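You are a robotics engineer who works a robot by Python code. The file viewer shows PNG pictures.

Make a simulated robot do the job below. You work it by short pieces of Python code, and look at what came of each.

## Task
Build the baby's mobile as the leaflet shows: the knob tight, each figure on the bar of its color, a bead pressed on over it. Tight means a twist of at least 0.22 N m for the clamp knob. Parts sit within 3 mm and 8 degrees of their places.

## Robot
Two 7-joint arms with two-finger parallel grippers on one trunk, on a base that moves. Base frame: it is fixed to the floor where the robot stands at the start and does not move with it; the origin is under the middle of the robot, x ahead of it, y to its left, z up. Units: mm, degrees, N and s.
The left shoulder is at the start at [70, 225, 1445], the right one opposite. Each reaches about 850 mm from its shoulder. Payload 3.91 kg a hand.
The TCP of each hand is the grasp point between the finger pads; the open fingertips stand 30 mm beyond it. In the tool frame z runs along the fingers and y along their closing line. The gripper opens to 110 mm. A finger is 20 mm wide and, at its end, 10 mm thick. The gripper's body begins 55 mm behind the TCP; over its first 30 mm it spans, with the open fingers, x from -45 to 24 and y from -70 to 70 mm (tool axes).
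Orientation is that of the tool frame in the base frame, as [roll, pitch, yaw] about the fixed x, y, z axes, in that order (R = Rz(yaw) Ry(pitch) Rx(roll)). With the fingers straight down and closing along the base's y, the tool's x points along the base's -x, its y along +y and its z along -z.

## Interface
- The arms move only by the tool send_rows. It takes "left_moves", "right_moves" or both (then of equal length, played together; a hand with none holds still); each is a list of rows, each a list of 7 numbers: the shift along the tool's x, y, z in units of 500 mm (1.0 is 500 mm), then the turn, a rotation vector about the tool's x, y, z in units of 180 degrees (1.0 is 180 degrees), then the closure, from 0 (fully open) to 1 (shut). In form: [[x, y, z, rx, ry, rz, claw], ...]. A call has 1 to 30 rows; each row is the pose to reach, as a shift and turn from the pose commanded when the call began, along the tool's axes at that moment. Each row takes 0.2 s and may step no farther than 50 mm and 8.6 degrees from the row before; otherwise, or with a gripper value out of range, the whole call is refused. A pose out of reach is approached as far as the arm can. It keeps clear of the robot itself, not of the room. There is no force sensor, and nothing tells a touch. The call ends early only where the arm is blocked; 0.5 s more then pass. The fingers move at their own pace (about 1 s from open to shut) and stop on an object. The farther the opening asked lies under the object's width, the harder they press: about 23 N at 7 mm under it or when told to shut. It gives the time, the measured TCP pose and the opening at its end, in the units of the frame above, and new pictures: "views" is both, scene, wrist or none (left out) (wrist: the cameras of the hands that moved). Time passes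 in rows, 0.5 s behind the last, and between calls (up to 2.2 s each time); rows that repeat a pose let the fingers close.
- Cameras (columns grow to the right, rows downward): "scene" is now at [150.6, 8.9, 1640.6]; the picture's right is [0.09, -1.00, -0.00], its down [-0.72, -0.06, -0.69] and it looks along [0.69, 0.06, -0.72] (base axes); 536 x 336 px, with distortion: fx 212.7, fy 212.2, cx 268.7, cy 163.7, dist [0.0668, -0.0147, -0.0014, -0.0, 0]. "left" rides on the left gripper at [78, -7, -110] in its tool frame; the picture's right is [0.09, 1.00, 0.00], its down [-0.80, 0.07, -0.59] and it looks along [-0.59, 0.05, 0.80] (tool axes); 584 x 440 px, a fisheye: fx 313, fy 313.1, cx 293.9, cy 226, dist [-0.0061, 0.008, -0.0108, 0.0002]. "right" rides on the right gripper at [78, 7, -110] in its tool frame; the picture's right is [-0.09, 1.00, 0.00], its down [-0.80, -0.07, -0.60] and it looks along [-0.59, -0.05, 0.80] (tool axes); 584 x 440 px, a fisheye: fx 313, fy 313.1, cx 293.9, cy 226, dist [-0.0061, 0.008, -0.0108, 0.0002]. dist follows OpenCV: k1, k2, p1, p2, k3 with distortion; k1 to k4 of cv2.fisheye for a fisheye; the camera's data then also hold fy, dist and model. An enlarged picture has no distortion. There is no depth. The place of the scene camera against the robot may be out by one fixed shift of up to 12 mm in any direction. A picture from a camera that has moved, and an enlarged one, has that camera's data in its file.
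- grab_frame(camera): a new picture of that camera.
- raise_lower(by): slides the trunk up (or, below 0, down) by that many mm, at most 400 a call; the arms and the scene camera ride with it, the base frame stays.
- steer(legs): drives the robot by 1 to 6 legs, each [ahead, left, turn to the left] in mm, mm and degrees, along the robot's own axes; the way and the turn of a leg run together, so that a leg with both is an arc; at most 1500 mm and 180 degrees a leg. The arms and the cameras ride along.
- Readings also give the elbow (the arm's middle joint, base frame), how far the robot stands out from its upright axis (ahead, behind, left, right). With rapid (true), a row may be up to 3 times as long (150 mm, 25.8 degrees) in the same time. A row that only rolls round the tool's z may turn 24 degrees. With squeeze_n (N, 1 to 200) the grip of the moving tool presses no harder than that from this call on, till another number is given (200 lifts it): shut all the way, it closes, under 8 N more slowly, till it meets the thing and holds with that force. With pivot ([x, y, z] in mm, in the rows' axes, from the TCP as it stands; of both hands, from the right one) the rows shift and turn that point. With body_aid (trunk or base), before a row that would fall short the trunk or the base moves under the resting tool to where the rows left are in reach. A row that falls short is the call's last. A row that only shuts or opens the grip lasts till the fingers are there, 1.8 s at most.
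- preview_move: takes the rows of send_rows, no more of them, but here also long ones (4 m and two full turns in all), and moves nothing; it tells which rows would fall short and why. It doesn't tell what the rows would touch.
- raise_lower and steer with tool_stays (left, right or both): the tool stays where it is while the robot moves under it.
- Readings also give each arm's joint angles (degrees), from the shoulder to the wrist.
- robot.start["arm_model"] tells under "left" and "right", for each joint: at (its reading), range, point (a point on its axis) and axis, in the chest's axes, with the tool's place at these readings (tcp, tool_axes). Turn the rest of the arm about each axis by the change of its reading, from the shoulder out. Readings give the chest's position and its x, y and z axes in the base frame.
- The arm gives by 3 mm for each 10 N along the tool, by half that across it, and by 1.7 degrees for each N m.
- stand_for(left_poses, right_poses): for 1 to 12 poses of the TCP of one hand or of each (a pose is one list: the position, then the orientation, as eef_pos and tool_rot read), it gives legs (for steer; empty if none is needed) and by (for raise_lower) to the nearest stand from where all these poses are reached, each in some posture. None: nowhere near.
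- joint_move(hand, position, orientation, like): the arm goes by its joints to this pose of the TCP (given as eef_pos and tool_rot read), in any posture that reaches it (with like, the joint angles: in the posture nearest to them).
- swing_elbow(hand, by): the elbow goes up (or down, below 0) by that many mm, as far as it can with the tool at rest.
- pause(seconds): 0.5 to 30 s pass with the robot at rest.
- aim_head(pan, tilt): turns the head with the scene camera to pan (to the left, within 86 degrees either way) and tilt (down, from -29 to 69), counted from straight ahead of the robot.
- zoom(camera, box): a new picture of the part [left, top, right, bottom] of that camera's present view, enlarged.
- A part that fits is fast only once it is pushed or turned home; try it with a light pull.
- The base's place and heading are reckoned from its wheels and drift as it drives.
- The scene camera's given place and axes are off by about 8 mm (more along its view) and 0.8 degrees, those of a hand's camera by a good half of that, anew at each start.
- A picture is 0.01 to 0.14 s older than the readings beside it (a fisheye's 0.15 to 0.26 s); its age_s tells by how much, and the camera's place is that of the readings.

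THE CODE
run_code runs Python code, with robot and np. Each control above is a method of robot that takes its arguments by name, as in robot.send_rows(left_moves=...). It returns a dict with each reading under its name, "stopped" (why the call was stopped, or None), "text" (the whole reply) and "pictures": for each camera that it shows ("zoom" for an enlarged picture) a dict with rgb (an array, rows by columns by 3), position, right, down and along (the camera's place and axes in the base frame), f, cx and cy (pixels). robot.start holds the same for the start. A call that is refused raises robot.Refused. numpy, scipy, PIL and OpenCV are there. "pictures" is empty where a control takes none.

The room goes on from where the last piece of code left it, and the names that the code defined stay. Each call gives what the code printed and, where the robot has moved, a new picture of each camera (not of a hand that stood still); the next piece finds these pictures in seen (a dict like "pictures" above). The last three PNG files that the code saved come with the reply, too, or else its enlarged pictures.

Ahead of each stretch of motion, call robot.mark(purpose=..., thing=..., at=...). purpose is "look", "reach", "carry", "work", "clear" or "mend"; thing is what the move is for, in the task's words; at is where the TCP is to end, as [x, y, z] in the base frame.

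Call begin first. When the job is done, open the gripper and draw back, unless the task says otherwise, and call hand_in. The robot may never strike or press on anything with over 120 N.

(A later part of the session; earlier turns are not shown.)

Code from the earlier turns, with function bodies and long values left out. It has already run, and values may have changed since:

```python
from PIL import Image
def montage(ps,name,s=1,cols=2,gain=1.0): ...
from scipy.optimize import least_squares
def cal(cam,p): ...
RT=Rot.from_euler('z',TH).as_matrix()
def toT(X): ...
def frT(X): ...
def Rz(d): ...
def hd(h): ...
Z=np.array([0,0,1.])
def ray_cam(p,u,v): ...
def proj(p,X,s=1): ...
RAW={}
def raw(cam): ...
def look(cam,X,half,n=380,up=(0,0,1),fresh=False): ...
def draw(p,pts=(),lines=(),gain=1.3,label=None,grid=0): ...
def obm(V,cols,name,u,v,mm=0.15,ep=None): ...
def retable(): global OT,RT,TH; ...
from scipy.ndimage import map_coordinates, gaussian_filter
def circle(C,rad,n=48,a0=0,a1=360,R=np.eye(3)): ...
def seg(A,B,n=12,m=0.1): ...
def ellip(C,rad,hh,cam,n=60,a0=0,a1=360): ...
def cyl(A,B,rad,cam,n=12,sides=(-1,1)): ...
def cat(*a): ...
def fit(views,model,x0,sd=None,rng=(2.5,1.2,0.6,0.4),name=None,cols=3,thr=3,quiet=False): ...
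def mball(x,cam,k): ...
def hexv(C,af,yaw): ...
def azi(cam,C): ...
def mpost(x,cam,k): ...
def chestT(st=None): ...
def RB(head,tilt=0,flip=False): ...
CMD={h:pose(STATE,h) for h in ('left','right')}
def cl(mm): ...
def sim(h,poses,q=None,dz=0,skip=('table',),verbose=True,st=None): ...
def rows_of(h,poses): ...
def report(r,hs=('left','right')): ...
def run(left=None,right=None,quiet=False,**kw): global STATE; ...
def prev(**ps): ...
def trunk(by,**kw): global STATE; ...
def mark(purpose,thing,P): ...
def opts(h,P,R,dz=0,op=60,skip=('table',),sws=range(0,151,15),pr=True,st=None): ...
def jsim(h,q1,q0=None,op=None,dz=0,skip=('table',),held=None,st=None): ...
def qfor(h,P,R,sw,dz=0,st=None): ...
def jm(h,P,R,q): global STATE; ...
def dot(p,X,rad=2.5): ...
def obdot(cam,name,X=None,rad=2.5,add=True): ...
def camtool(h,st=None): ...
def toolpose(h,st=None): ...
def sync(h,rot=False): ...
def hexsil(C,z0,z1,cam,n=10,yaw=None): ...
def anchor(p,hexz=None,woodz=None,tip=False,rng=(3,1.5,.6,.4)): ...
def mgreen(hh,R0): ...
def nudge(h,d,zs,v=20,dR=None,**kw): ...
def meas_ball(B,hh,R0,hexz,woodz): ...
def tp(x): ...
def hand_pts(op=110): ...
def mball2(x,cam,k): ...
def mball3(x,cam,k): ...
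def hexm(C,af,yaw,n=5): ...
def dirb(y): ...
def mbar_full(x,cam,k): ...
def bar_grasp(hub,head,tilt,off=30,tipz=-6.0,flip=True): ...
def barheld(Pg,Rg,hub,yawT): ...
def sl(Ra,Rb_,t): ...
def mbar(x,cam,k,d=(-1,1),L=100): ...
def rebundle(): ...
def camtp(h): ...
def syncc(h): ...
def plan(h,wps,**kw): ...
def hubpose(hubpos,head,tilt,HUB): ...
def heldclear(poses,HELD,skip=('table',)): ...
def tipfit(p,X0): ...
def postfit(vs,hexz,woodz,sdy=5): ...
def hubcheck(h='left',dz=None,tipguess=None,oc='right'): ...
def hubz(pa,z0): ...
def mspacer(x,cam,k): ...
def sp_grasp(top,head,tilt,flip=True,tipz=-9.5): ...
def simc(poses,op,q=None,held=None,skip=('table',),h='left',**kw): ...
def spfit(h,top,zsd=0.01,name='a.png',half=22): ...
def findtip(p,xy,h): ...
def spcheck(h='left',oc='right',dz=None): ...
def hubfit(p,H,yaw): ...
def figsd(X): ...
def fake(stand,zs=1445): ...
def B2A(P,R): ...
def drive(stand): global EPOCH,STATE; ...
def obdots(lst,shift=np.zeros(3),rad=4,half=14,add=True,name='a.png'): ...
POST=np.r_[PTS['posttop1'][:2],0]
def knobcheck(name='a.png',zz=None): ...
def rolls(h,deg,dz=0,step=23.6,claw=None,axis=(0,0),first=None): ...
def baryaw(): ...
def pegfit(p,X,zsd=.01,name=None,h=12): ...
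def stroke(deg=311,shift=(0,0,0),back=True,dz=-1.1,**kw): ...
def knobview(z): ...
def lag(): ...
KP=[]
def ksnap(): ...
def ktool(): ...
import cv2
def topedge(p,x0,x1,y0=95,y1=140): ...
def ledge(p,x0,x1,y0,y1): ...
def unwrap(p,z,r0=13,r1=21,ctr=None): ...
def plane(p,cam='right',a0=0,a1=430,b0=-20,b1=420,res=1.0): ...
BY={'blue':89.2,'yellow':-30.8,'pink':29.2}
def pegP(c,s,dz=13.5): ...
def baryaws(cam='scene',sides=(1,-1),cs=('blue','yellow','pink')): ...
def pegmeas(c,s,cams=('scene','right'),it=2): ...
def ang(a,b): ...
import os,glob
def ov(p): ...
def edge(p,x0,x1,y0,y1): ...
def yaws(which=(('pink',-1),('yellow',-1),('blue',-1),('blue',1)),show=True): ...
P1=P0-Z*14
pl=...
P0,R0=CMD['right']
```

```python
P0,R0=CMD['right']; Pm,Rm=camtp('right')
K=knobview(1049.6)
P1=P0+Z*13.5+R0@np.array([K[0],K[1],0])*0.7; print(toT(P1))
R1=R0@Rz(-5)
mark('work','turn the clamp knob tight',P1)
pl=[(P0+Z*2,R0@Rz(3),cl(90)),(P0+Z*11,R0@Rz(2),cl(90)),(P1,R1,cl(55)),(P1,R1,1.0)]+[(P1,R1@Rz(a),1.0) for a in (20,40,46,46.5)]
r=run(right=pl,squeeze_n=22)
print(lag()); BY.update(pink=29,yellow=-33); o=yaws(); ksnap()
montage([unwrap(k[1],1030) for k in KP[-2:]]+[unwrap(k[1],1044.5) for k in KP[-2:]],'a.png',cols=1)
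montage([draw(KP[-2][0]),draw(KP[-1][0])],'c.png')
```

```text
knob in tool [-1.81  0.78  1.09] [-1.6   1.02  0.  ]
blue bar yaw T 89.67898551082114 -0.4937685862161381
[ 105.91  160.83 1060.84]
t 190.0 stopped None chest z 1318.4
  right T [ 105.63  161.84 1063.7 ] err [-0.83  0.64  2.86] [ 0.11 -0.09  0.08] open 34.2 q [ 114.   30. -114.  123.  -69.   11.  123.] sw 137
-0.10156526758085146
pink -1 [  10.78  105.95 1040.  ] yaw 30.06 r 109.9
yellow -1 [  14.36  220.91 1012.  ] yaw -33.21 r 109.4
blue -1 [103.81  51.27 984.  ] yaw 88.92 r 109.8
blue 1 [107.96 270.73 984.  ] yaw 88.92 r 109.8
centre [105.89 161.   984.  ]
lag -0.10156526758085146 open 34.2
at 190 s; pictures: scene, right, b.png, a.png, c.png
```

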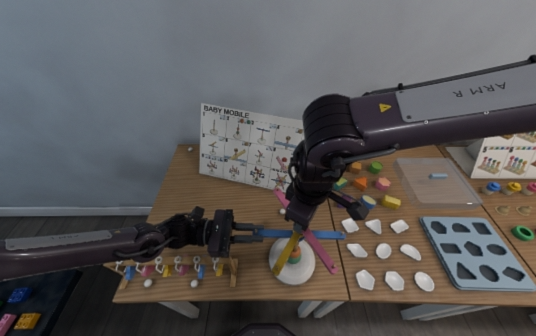

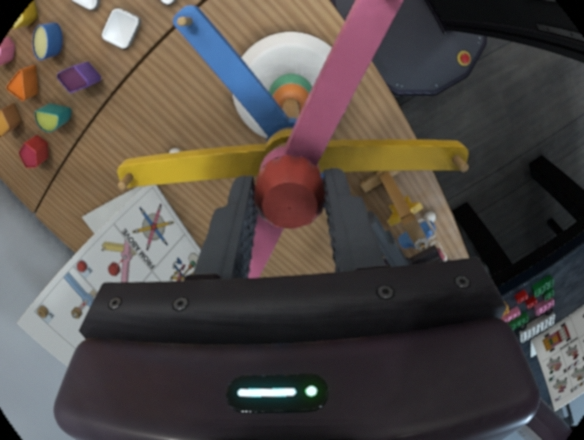

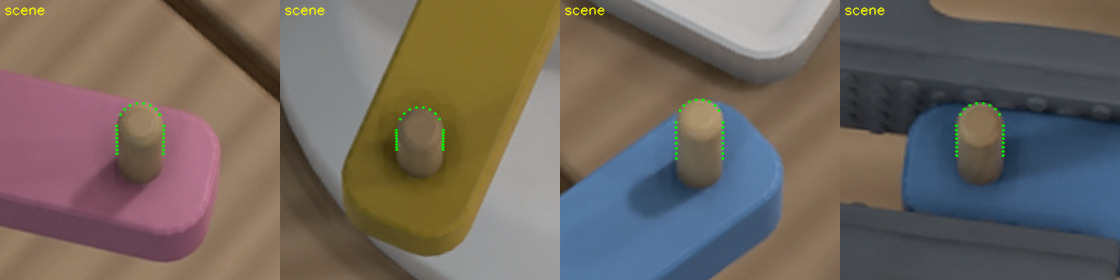

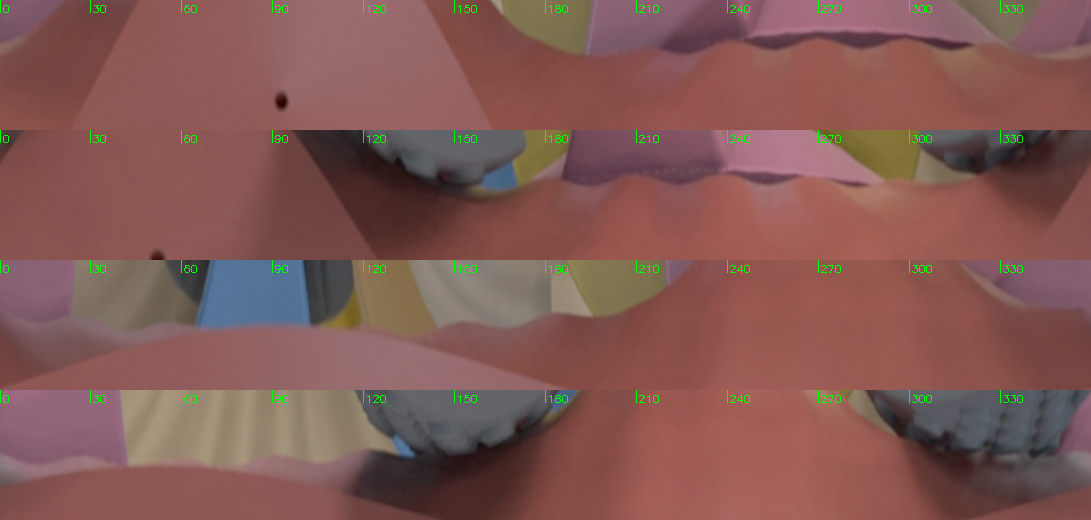

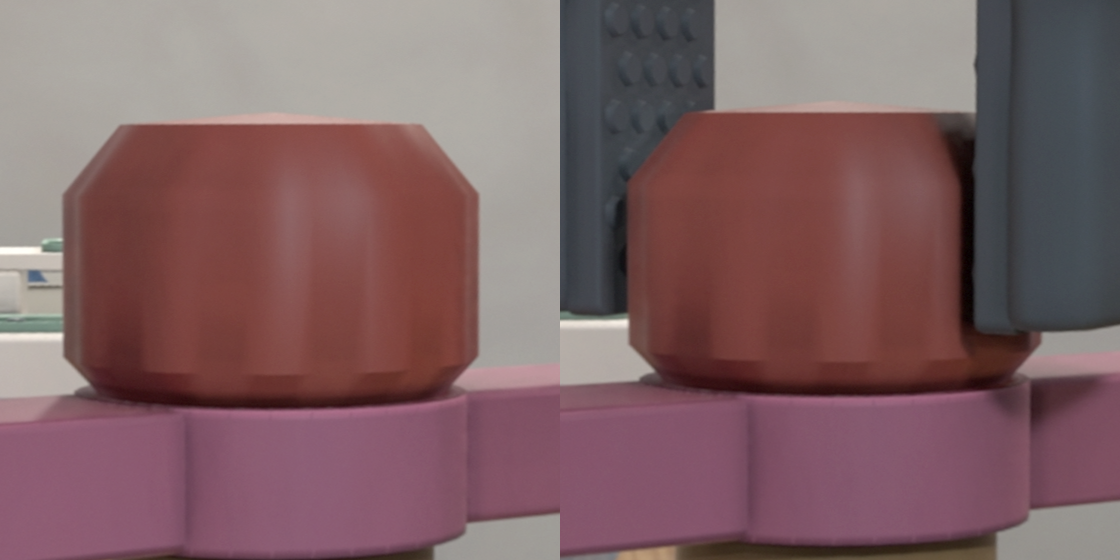

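```python
P0,R0=CMD['right']
r=run(right=[(P0,R0@Rz(a),1.0) for a in (10,20,23.5,24)])
print(lag()); BY.update(pink=28.5,yellow=-33.6); o=yaws(); ksnap()
montage([unwrap(k[1],1030) for k in KP[-2:]]+[unwrap(k[1],1044.5) for k in KP[-2:]],'a.png',cols=1)
montage([draw(KP[-2][0]),draw(KP[-1][0])],'c.png')
```

```text
t 191.0 stopped None chest z 1320.3
  right T [ 105.77  161.86 1063.6 ] err [-0.73  0.74  2.76] [-0.16 -0.16  0.38] open 34.2 q [ 112.   30. -112.  123.  -71.   10.  146.] sw 135
-0.3566554670928805
pink -1 [   7.98  110.92 1040.  ] yaw 27.04 r 109.9
yellow -1 [  15.45  222.78 1012.  ] yaw -34.38 r 109.6
blue -1 [103.68  51.07 984.  ] yaw 88.85 r 109.9
blue 1 [108.1  270.73 984.  ] yaw 88.85 r 109.9
centre [105.89 160.9  984.  ]
lag -0.3566554670928805 open 34.2
at 191 s; pictures: scene, right, b.png, a.png, c.png
```

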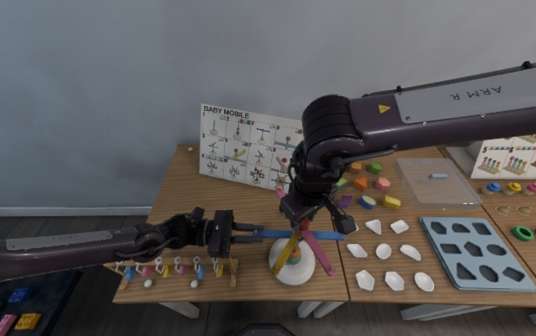

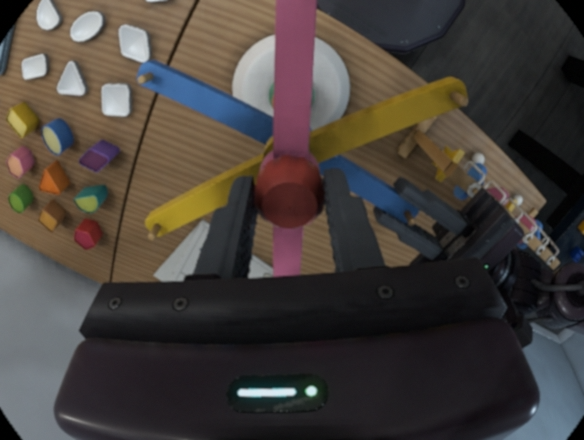

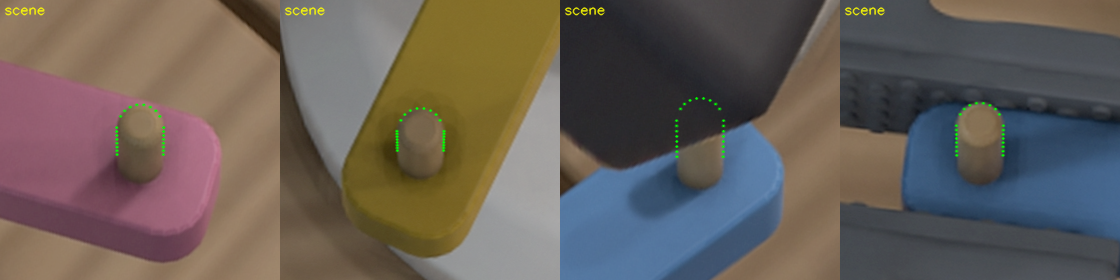

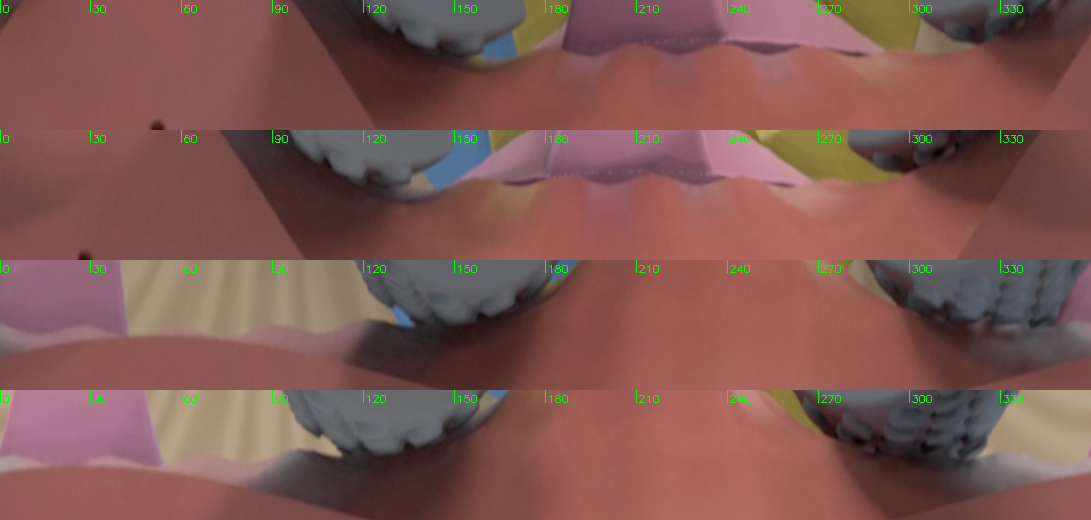

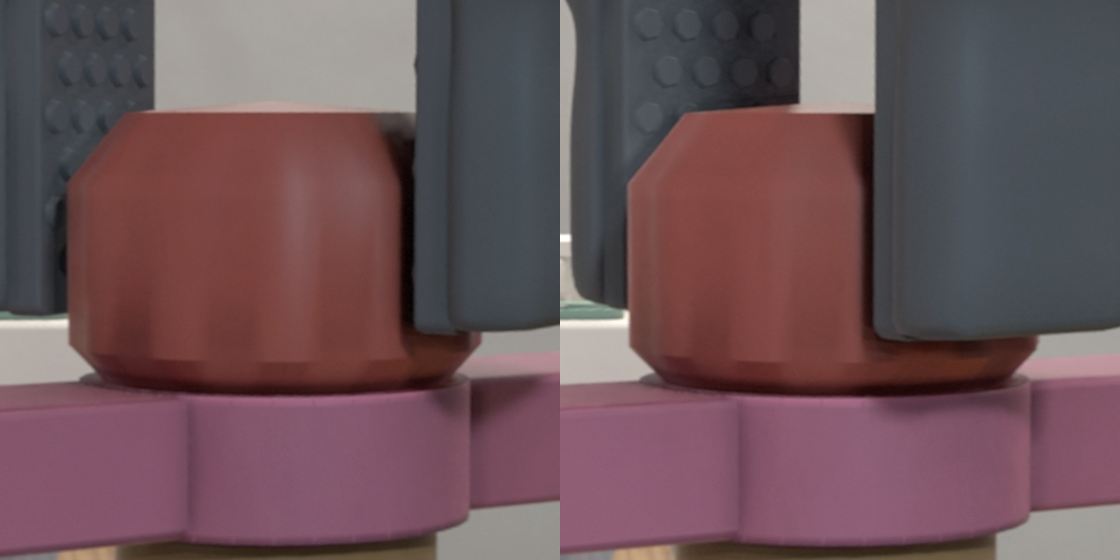

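```python
S1=dict(a=look('left',POST+Z*1005,52,n=900),s=look('scene',POST+Z*790,90,n=900),r=look('right',POST+Z*790,90,n=900),l=look('left',POST+Z*1005,30,n=900))
montage([draw(S1['a']),draw(S1['s']),draw(S1['r']),draw(S1['l'])],'a.png')
print(len(glob.glob('pics/*')), sorted(glob.glob('pics/*'),key=os.path.getmtime)[-12:])
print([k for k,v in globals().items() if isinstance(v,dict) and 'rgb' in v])
```

```text
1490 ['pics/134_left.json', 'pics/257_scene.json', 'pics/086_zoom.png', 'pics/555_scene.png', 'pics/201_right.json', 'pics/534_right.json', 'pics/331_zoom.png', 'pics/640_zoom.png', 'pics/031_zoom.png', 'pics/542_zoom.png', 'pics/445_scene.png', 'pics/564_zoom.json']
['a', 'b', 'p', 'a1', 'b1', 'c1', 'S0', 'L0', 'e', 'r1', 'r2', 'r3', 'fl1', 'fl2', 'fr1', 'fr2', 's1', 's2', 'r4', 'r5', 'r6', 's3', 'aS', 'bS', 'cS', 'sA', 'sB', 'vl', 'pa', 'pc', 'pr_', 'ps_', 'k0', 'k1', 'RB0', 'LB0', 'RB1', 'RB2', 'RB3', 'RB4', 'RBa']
at 191 s; pictures: a.png
```

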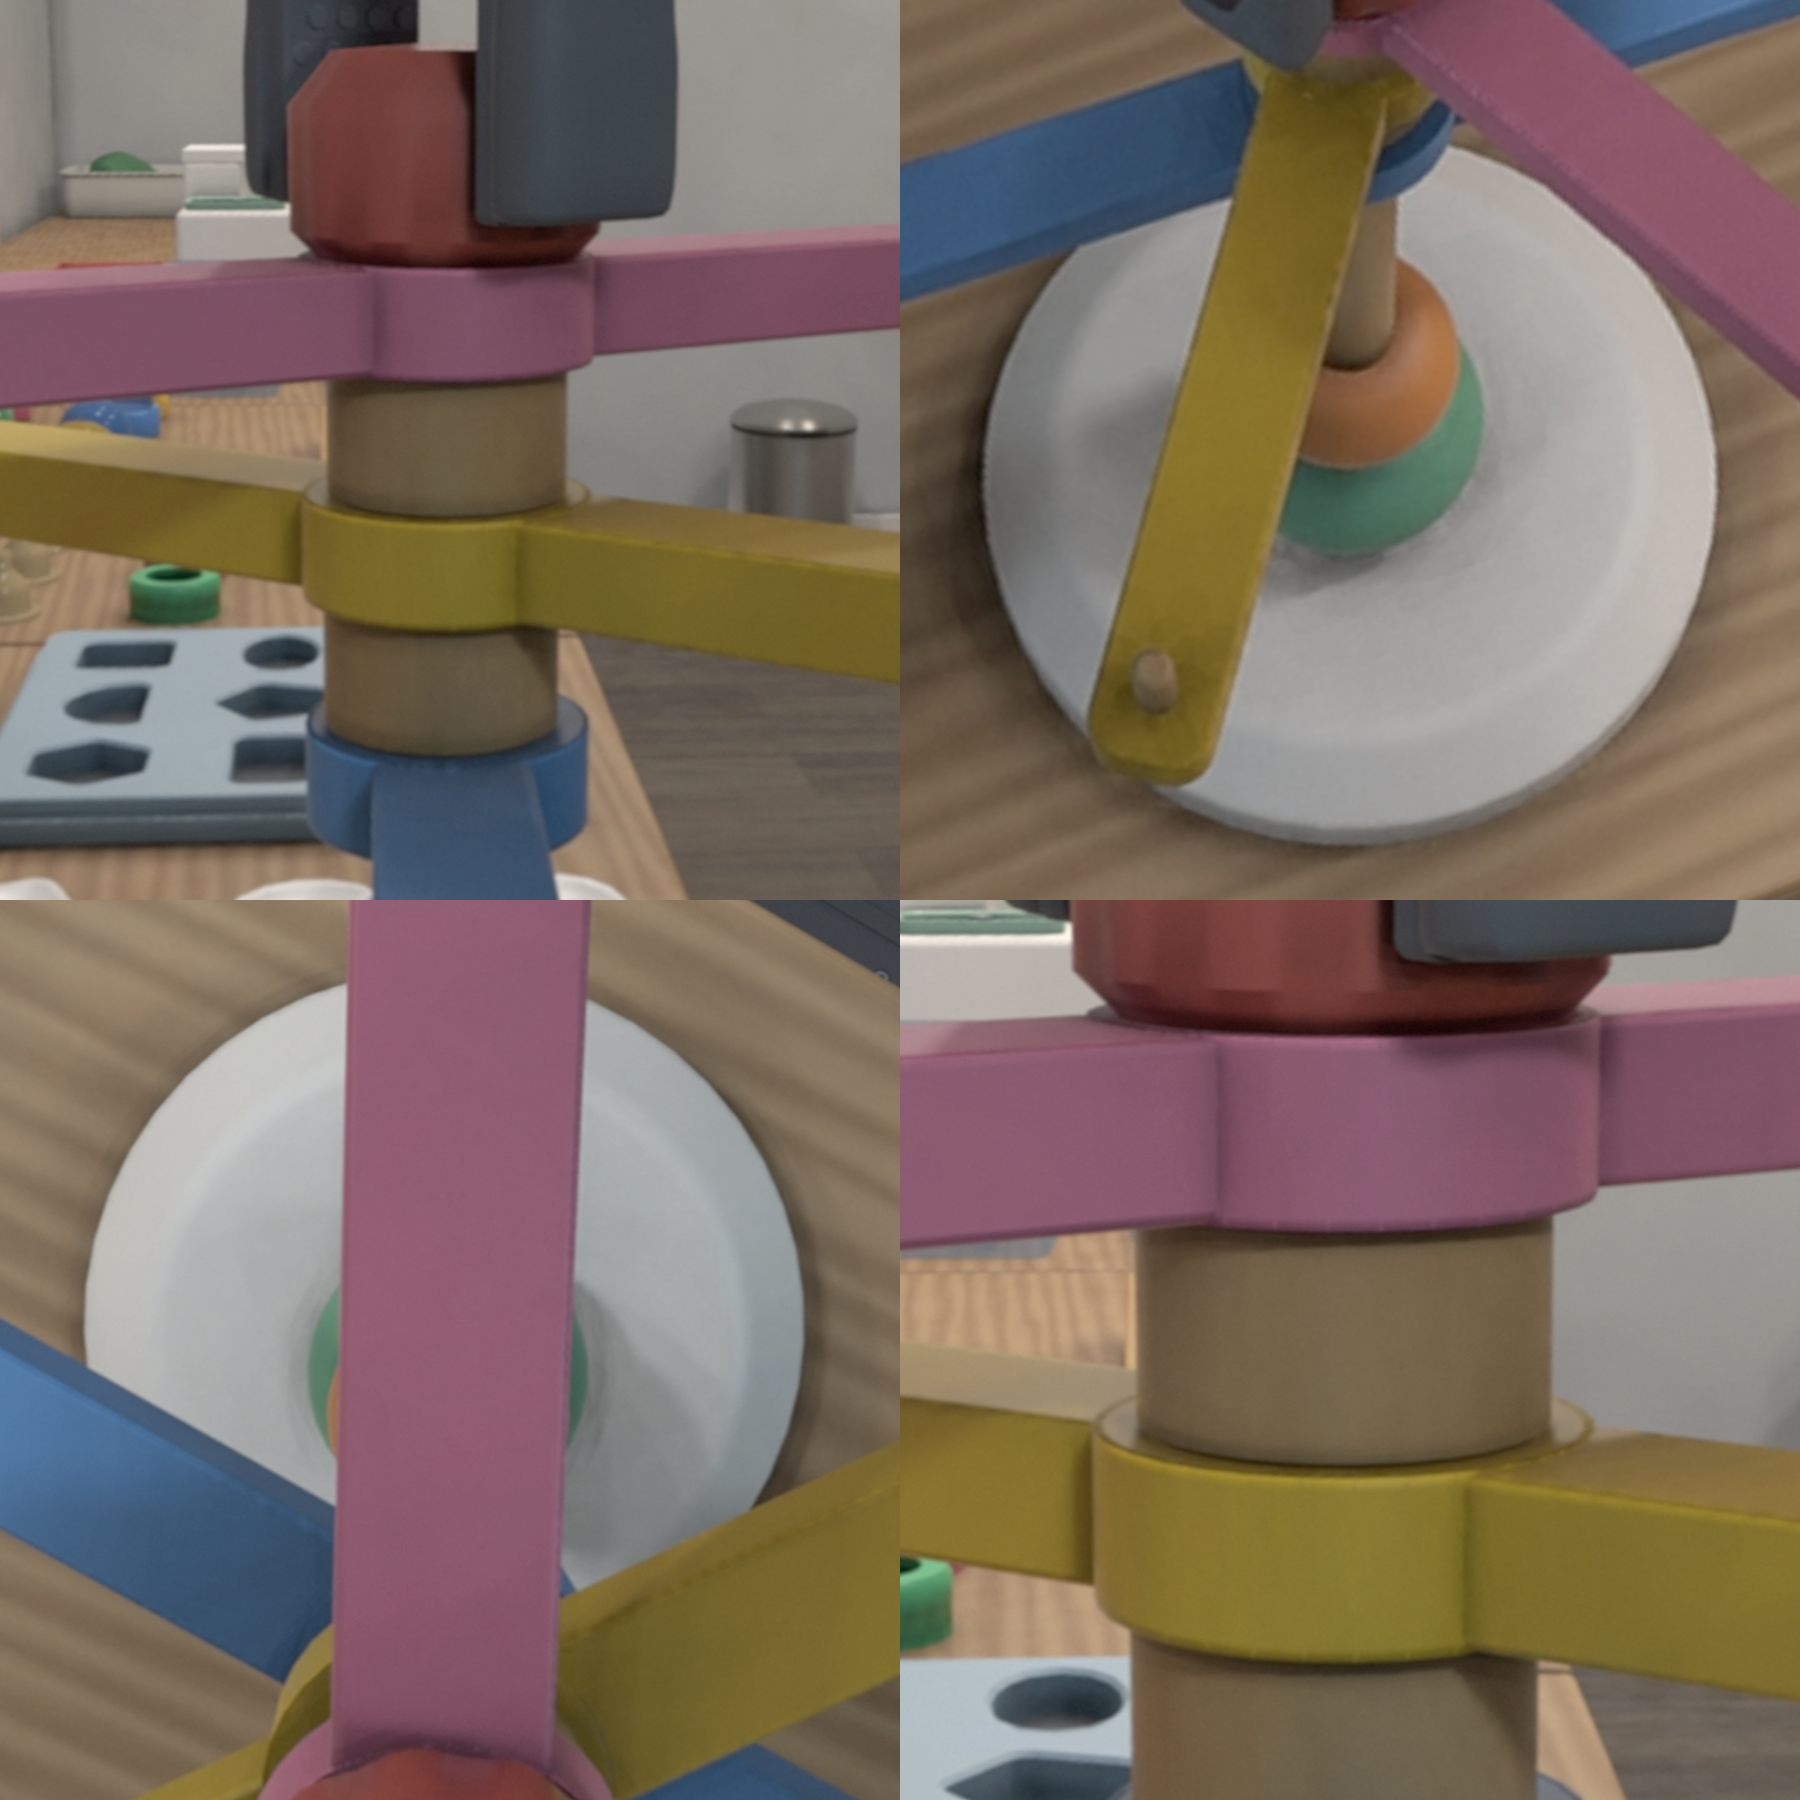

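```python
import json
fs=sorted(glob.glob('pics/*.json')); print(fs[-1]); 
print(open(fs[-1]).read())
rec=[]
for f in fs[-330:]:
    d=json.load(open(f)); rec.append((f[5:-5],d))
Lp=cal('left',RAW['left'])['position']
for n,d in rec:
    if np.linalg.norm(np.array(d['position'])-Lp)<12: print(n,round(d['f']),round(d['cx']),round(d['cy']),Image.open('pics/'+n+'.png').size,end=' | ')
```

```text
pics/710_zoom.json
{"position": [568.4, 192.4, 1048.6], "right": [-0.8081, -0.5826, 0.087], "down": [-0.4178, 0.4627, -0.7819], "along": [0.4152, -0.6682, -0.6173], "f": 1550.6, "cx": 243.7, "cy": 1104.1, "age_s": 0.168}
506_left 313 294 226 (584, 440) | 507_zoom 1509 222 1360 (584, 584) | 508_left 313 294 226 (584, 440) | 514_left 313 294 226 (584, 440) | 515_zoom 1616 228 1427 (584, 584) | 516_left 313 294 226 (584, 440) | 522_left 313 294 226 (584, 440) | 523_zoom 1614 225 1426 (584, 584) | 524_left 313 294 226 (584, 440) | 525_zoom 1676 262 559 (584, 584) | 532_left 313 294 226 (584, 440) | 533_zoom 1602 211 1433 (584, 584) | 534_left 313 294 226 (584, 440) | 537_zoom 1602 211 1433 (584, 584) | 543_left 313 294 226 (584, 440) | 544_zoom 1602 208 1433 (584, 584) | 545_left 313 294 226 (584, 440) | 546_zoom 1602 208 1433 (584, 584) | 549_left 313 294 226 (584, 440) | 550_zoom 1604 210 1434 (584, 584) | 555_left 313 294 226 (584, 440) | 558_left 313 294 226 (584, 440) | 559_zoom 1602 210 1433 (584, 584) | 565_left 313 294 226 (584, 440) | 567_left 313 294 226 (584, 440) | 569_left 313 294 226 (584, 440) | 570_zoom 1602 211 1433 (584, 584) | 575_left 313 294 226 (584, 440) | 578_left 313 294 226 (584, 440) | 579_zoom 1604 211 1434 (584, 584) | 585_left 313 294 226 (584, 440) | 624_left 313 294 226 (584, 440) | 625_left 313 294 226 (584, 440) | 626_zoom 1604 211 1434 (584, 584) | 628_zoom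 1223 257 884 (584, 584) | 629_zoom 1161 309 399 (584, 584) | 630_zoom 919 334 144 (584, 584) | 655_left 313 294 226 (584, 440) | 656_zoom 673 246 680 (584, 584) | 658_left 313 294 226 (584, 440) | 670_left 313 294 226 (584, 440) | 671_zoom 1610 208 1440 (584, 584) | 673_left 313 294 226 (584, 440) | 676_zoom 1610 208 1440 (584, 584) | 688_left 313 294 226 (584, 440) | 689_zoom 1598 213 1424 (584, 584) | 691_left 313 294 226 (584, 440) | 703_left 313 294 226 (584, 440) | 704_zoom 1598 212 1424 (584, 584) | 706_left 313 294 226 (584, 440) | 707_zoom 884 256 782 (584, 584) | 710_zoom 1551 244 1104 (584, 584) |
at 191 s; pictures: none, as the robot has not moved
```

```python
D=dict(rec)
def load(n):
    d=D[n] if n in D else json.load(open('pics/'+n+'.json')); p={k:(np.array(v) if isinstance(v,list) else v) for k,v in d.items()}; p['rgb']=np.array(Image.open('pics/'+n+'.png').convert('RGB')); return p
Rv=S1['a']['Rv']; fV=2000.; nV=(420,900)
def virt(p,pz=None):
    u,v=np.meshgrid(np.arange(nV[0])-nV[0]/2,np.arange(nV[1])-nV[1]/2); d=np.stack([u/fV,v/fV,np.ones_like(u)],-1)@Rv.T
    if p.get('model')=='fisheye':
        uv=cv2.fisheye.distortPoints((d[...,:2]/d[...,2:]).reshape(1,-1,2),np.array([[p['f'],0,p['cx']],[0,p['fy'],p['cy']],[0,0,1]]),np.array(p['dist'],float)).reshape(nV[1],nV[0],2)
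    else: uv=d[...,:2]/d[...,2:]*p['f']+[p['cx'],p['cy']]
    uv=uv.astype(np.float32); return cv2.remap(p['rgb'],uv[...,0],uv[...,1],cv2.INTER_CUBIC)
names=['628_zoom','656_zoom','707_zoom','710_zoom']
V={n:virt(load(n)) for n in names+['532_left','543_left','549_left','558_left','569_left','578_left','625_left','670_left','688_left','703_left']}
montage([V[n] for n in names],'a.png',cols=4)
Dist=np.linalg.norm(Lp-(POST+Z*1005)); print(Dist, Dist/fV)
```

```text
229.8113272464783 0.11490566362323915
at 191 s; pictures: a.png
```

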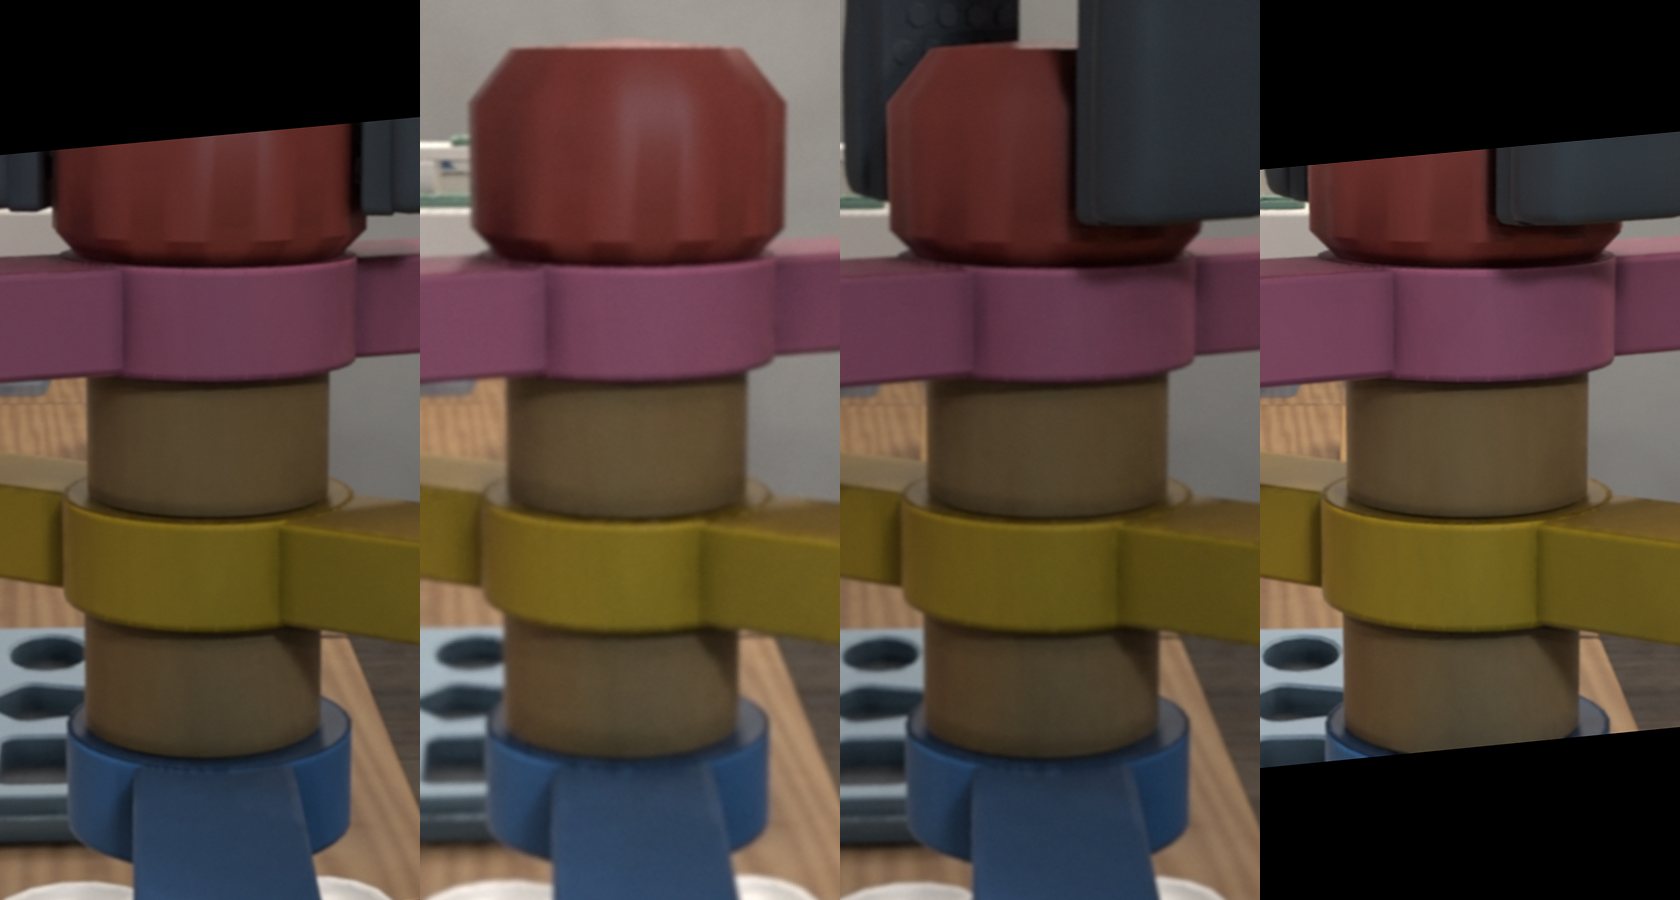

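```python
def shift(A,B,box,sig=2.5):
    x0,y0,x1,y1=box; f=lambda I:gaussian_filter(I.astype(float),(sig,sig,0))
    A=f(A);B=f(B); yy,xx=np.mgrid[y0:y1,x0:x1]; a=A[y0:y1,x0:x1]; a=a/a.mean()
    def res(s):
        b=np.stack([map_coordinates(B[...,c],[yy+s[1],xx+s[0]],order=1) for c in range(3)],-1); b=b/b.mean(); return np.r_[(a-b).ravel(),s[0]*0.02]
    return least_squares(res,[0.01,0.01],diff_step=None,x_scale=1.0,method='lm').x
bx={'knob':(120,250,260,272),'pinkb':(150,368,280,392),'yelt':(150,505,260,530),'yelb':(150,618,260,643),'blue':(150,742,270,770),'bg':(2,620,70,740)}
ref=V['707_zoom']
for n in ['628_zoom','656_zoom']: print(n,{k:round(shift(ref,V[n],b)[1]*0.115,3) for k,b in bx.items()})
ref=V['703_left']
for n in ['532_left','543_left','549_left','558_left','569_left','578_left','625_left','670_left','688_left']: print(n,{k:round(shift(ref,V[n],b,4)[1]*0.115,2) for k,b in bx.items()})
# the knob's top in the close views, camera frame
Rv0=Rv; Rv=KP[-1][0]['Rv']; fV=2700.; nV=(560,560)
ns=['507_zoom','515_zoom','523_zoom','533_zoom','544_zoom','550_zoom','559_zoom','570_zoom','579_zoom','626_zoom','671_zoom','689_zoom','704_zoom']
W={n:virt(load(n)) for n in ns}
for n in ns: p={'rgb':W[n]}; print(n,'top',edge(p,150,200,60,130),edge(p,380,400,60,130),'pinkb',edge(p,260,340,525,559),'bg',edge(p,5,40,312,335))
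```

```text
628_zoom {'knob': np.float64(0.019), 'pinkb': np.float64(-0.046), 'yelt': np.float64(-0.024), 'yelb': np.float64(-0.035), 'blue': np.float64(-0.05), 'bg': np.float64(-0.122)}
656_zoom {'knob': np.float64(-0.101), 'pinkb': np.float64(-0.115), 'yelt': np.float64(0.026), 'yelb': np.float64(-0.003), 'blue': np.float64(-0.009), 'bg': np.float64(-0.19)}
532_left {'knob': np.float64(-0.34), 'pinkb': np.float64(-0.51), 'yelt': np.float64(-0.28), 'yelb': np.float64(0.04), 'blue': np.float64(0.05), 'bg': np.float64(0.17)}
543_left {'knob': np.float64(-0.38), 'pinkb': np.float64(-0.46), 'yelt': np.float64(-0.11), 'yelb': np.float64(-0.24), 'blue': np.float64(-0.06), 'bg': np.float64(-0.24)}
549_left {'knob': np.float64(0.26), 'pinkb': np.float64(-0.41), 'yelt': np.float64(-0.1), 'yelb': np.float64(-0.22), 'blue': np.float64(-0.03), 'bg': np.float64(-0.08)}
558_left {'knob': np.float64(-0.2), 'pinkb': np.float64(-0.2), 'yelt': np.float64(-0.07), 'yelb': np.float64(-0.12), 'blue': np.float64(-0.04), 'bg': np.float64(0.0)}
569_left {'knob': np.float64(-0.11), 'pinkb': np.float64(-0.13), 'yelt': np.float64(-0.07), 'yelb': np.float64(-0.12), 'blue': np.float64(0.0), 'bg': np.float64(-0.08)}
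578_left {'knob': np.float64(-0.06), 'pinkb': np.float64(-0.01), 'yelt': np.float64(-0.05), 'yelb': np.float64(-0.0), 'blue': np.float64(-0.03), 'bg': np.float64(-0.14)}
625_left {'knob': np.float64(-0.15), 'pinkb': np.float64(-0.06), 'yelt': np.float64(-0.03), 'yelb': np.float64(-0.06), 'blue': np.float64(-0.03), 'bg': np.float64(-0.12)}
670_left {'knob': np.float64(0.17), 'pinkb': np.float64(-0.07), 'yelt': np.float64(0.02), 'yelb': np.float64(0.03), 'blue': np.float64(0.03), 'bg': np.float64(-0.0)}
688_left {'knob': np.float64(0.17), 'pinkb': np.float64(-0.02), 'yelt': np.float64(-0.06), 'yelb': np.float64(-0.04), 'blue': np.float64(0.01), 'bg': np.float64(0.06)}
507_zoom top 98.72 61.47 pinkb 544.89 bg 316.48
515_zoom top 76.85 69.93 pinkb 546.82 bg 316.51
523_zoom top 88.68 83.72 pinkb 546.78 bg 316.4
533_zoom top 94.98 80.66 pinkb 547.21 bg 321.7
544_zoom top 99.47 66.27 pinkb 546.93 bg 316.84
550_zoom top 80.28 88.85 pinkb 548.61 bg 319.34
559_zoom top 106.62 103.72 pinkb 549.01 bg 329.84
570_zoom top 107.15 106.87 pinkb 549.76 bg 327.34
579_zoom top 107.59 107.42 pinkb 550.89 bg 323.55
626_zoom top 107.64 107.58 pinkb 550.84 bg 323.23
671_zoom top 107.59 107.35 pinkb 550.87 bg 320.58
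689_zoom top 108.25 108.1 pinkb 550.96 bg 320.88
704_zoom top 104.07 70.19 pinkb 551.49 bg 320.54
at 191 s; pictures: none, as the robot has not moved
```

```python
BY.update(blue=89.0,yellow=-34.3,pink=27.0)
PL,RL=CMD['left']; PR,RR=CMD['right']
G=frT([203.8,228.5,1040.0])
pl=[(PL,RL,cl(40))]+plan('left',[(frT([108,290,1000]),RL,cl(40)),(frT([192,277,1042]),RL,None),(frT([203.8,256,1040.5]),RL,None,30),(G,RL,None,16)],start=(PL,RL,cl(40)),v=42)
pr=[(PR,RR,1.0)]*1+[(PR,RR,cl(52))]*3+rolls('right',-119.5,0,step=23.95,claw=cl(52))
sim('left',pl,skip=('table','blue','pink')); sim('left',pl[3:],skip=('table',)); print(len(pl),len(pr))
print(prev(left=pl))
```

```text
left 8 rows; worst ((27, 'beam', 'hand'), 0, np.float64(0.0)) max err 0.3 limit margin 38 end q [  63.   44. -101.   92.    8.   41. -119.] swivel 97
left 5 rows; worst ((2, 'pink', 'hand'), 4, np.float64(0.1)) max err 0.3 limit margin 43 end q [  63.   44. -101.   92.    8.   41. -119.] swivel 97
8 9
every row is in reach
None
at 191 s; pictures: scene
```

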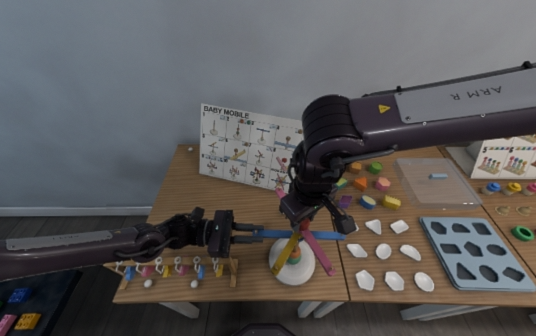

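```python
mark('reach','pink bar, to hold it while the knob is tightened',G)
pr=[(PR,RR,cl(52))]+rolls('right',-119.5,0,step=23.95,claw=cl(52))
r=run(left=pl+[(G-Z*0.01,RL,cl(40))],right=pr)
o=yaws(show=False)
X=pegP('pink',1); p=look('left',X-Z*6,35,n=560); x=pegfit(p,X); P,R=camtp('left'); print('peg',toT(x),'in tool',R.T@(x-P))
montage([fit.ims[0],draw(look('scene',X,45,n=560),[X,P])],'a.png')
```

```text
t 194.0 stopped None chest z 1319.0
  left T [ 204.07  229.25 1041.1 ] err [-0.23  0.77  1.11] [-0.2   0.39 -0.67] open 40.3 q [  63.   44. -101.   93.    7.   41. -120.] sw 97
  right T [ 106.19  160.42 1061.9 ] err [ 0.47 -0.16  1.06] [-0.08 -0.12 -0.12] open 51.9 q [ 122.   26. -122.  124.  -61.   14.   30.] sw 145
pink -1 [   7.58  111.82 1040.  ] yaw 26.63 r 109.8
yellow -1 [  15.76  223.17 1012.  ] yaw -34.64 r 109.3
blue -1 [103.47  51.29 984.  ] yaw 88.84 r 109.8
blue 1 [107.92 270.75 984.  ] yaw 88.84 r 109.8
centre [105.7  161.02 984.  ]
peg [ 203.23  207.32 1040.  ] in tool [-1.87 -0.32 22.87]
at 194 s; pictures: scene, right, left, a.png
```

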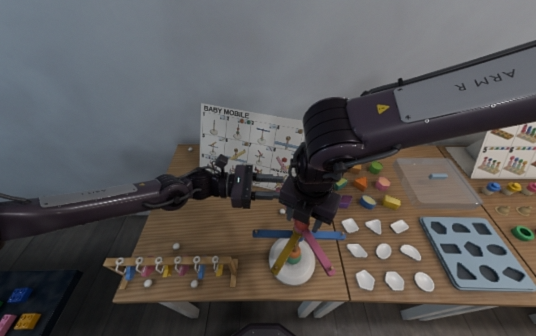

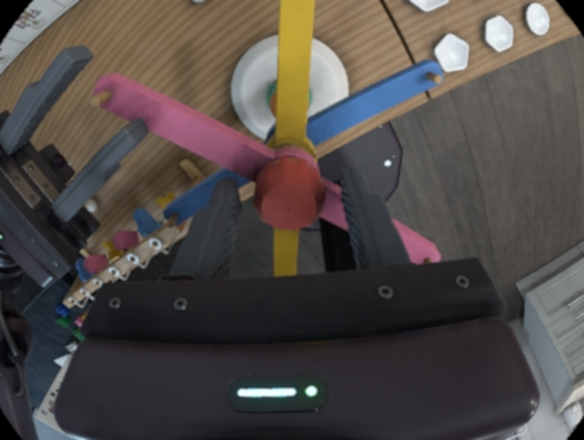

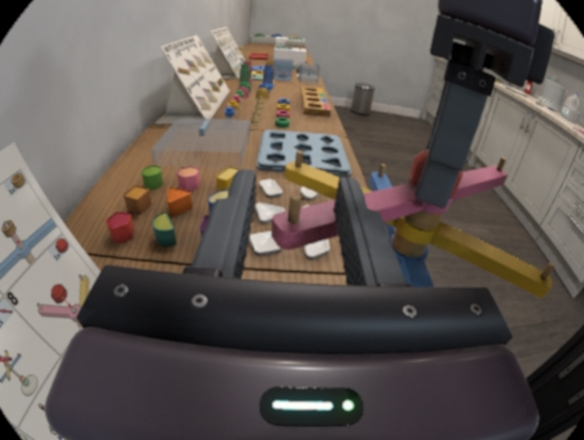

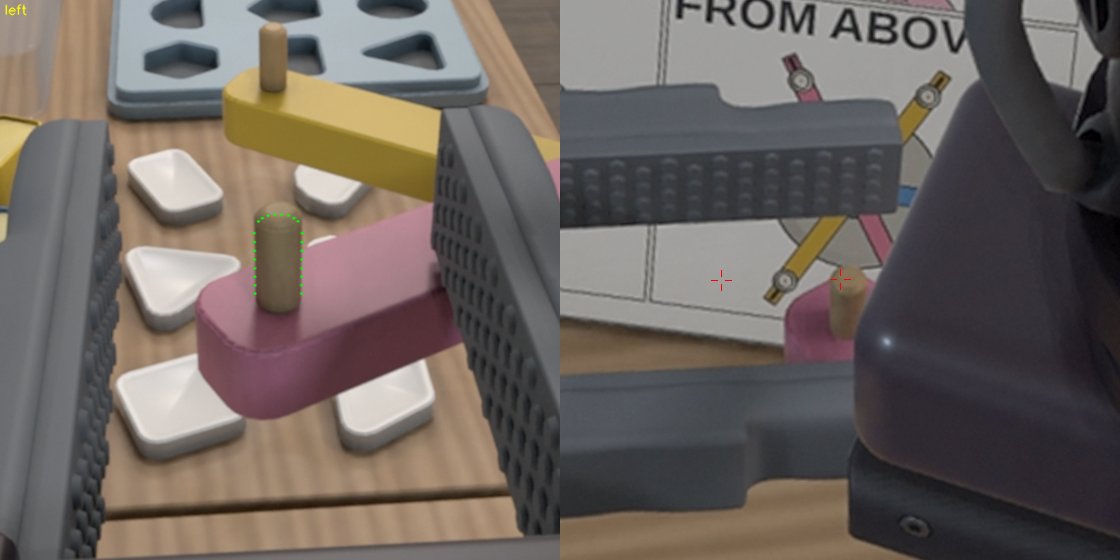

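```python
PL,RL=CMD['left']; PR,RR=CMD['right']; ksnap()
mark('work','turn the clamp knob tight',PR)
r=run(left=[(PL,RL,1.0)],right=[(PR,RR,1.0)]+[(PR,RR@Rz(a),1.0) for a in (4,20,36,47,48)],squeeze_n=23)
print(lag()); o=yaws(); ksnap()
montage([unwrap(k[1],1030) for k in KP[-2:]]+[unwrap(k[1],1044.5) for k in KP[-2:]],'a.png',cols=1)
montage([draw(KP[-2][0]),draw(KP[-1][0])],'c.png')
```

```text
lag 0.12032119665122276 open 51.9
t 196.4 stopped None chest z 1319.0
  left T [ 204.69  229.42 1041.  ] err [0.17 1.27 1.01] [-0.05  0.52 -0.47] open 4.6 q [  63.   44. -101.   93.    7.   41. -120.] sw 97
  right T [ 105.49  160.82 1061.3 ] err [-0.33 -0.26  0.46] [-0.02  0.14  0.38] open 35.0 q [ 118.   28. -118.  124.  -65.   13.   76.] sw 141
-0.3507953637579066
pink -1 [   7.16  111.74 1040.  ] yaw 26.42 r 109.8
yellow -1 [  15.68  223.38 1012.  ] yaw -34.94 r 109.6
blue -1 [102.68  50.84 984.  ] yaw 88.52 r 109.8
blue 1 [108.36 270.37 984.  ] yaw 88.52 r 109.8
centre [105.52 160.61 984.  ]
lag -0.3507953637579066 open 35.0
at 196 s; pictures: scene, right, left, b.png, a.png, c.png
```

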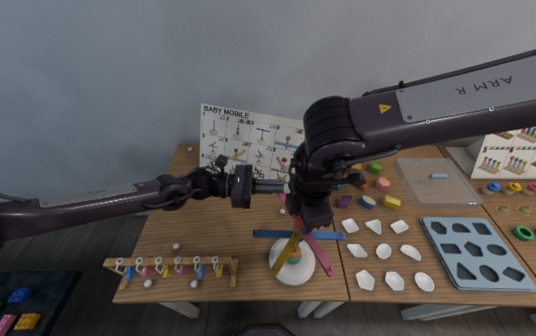

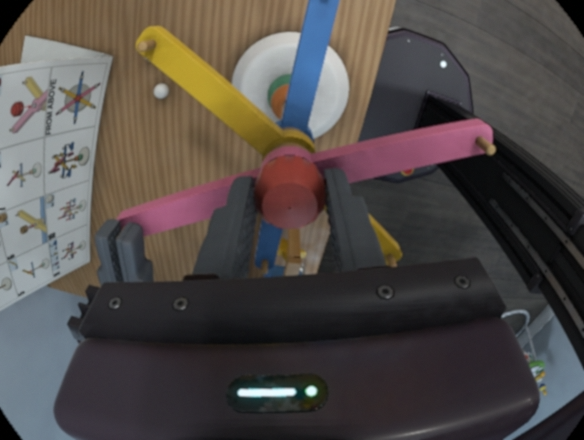

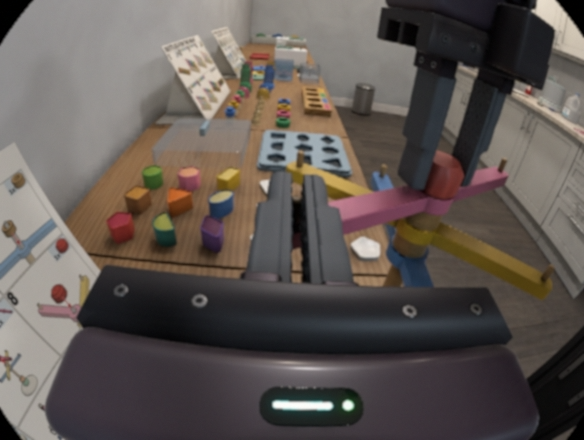

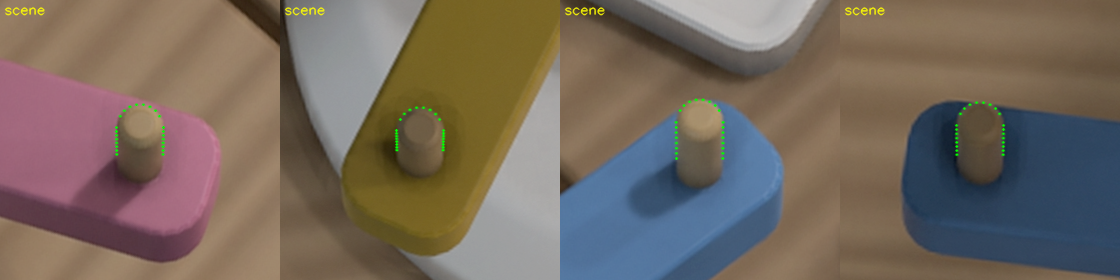

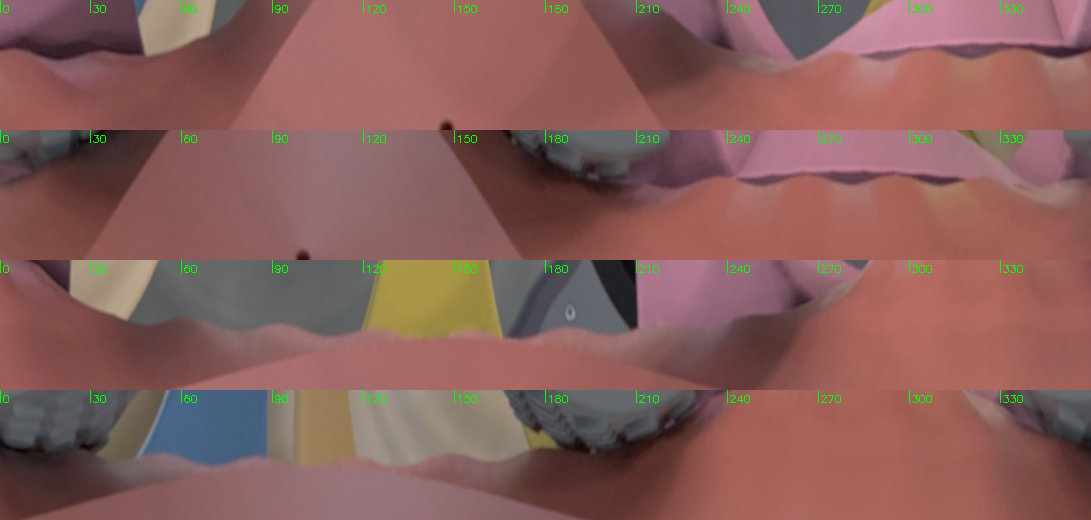

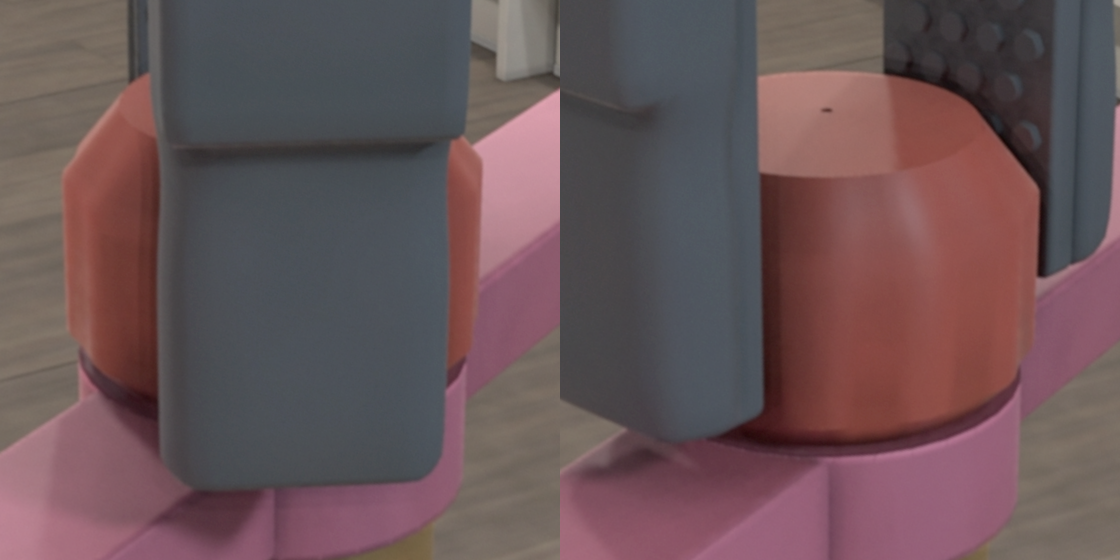

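```python
P0,R0=CMD['right']
r=run(right=[(P0,R0@Rz(a),1.0) for a in (10,20,23.5,24)])
print(lag()); o=yaws(show=False); ksnap()
montage([unwrap(k[1],1030) for k in KP[-2:]]+[unwrap(k[1],1044.5) for k in KP[-2:]],'a.png',cols=1)
montage([draw(KP[-2][0]),draw(KP[-1][0]),draw(KP[-2][1]),draw(KP[-1][1])],'c.png')
```

```text
t 197.4 stopped None chest z 1319.0
  right T [ 105.37  160.66 1061.3 ] err [-0.33 -0.46  0.46] [0.13 0.18 0.48] open 34.6 q [ 117.   29. -116.  124.  -67.   12.  100.] sw 139
-0.45390853116498137
pink -1 [   7.14  111.39 1040.  ] yaw 26.52 r 109.8
yellow -1 [  15.63  223.27 1012.  ] yaw -34.99 r 109.6
blue -1 [102.41  50.68 984.  ] yaw 88.44 r 109.8
blue 1 [108.37 270.17 984.  ] yaw 88.44 r 109.8
centre [105.39 160.43 984.  ]
lag -0.45390853116498137 open 34.6
at 197 s; pictures: scene, right, a.png, c.png
```

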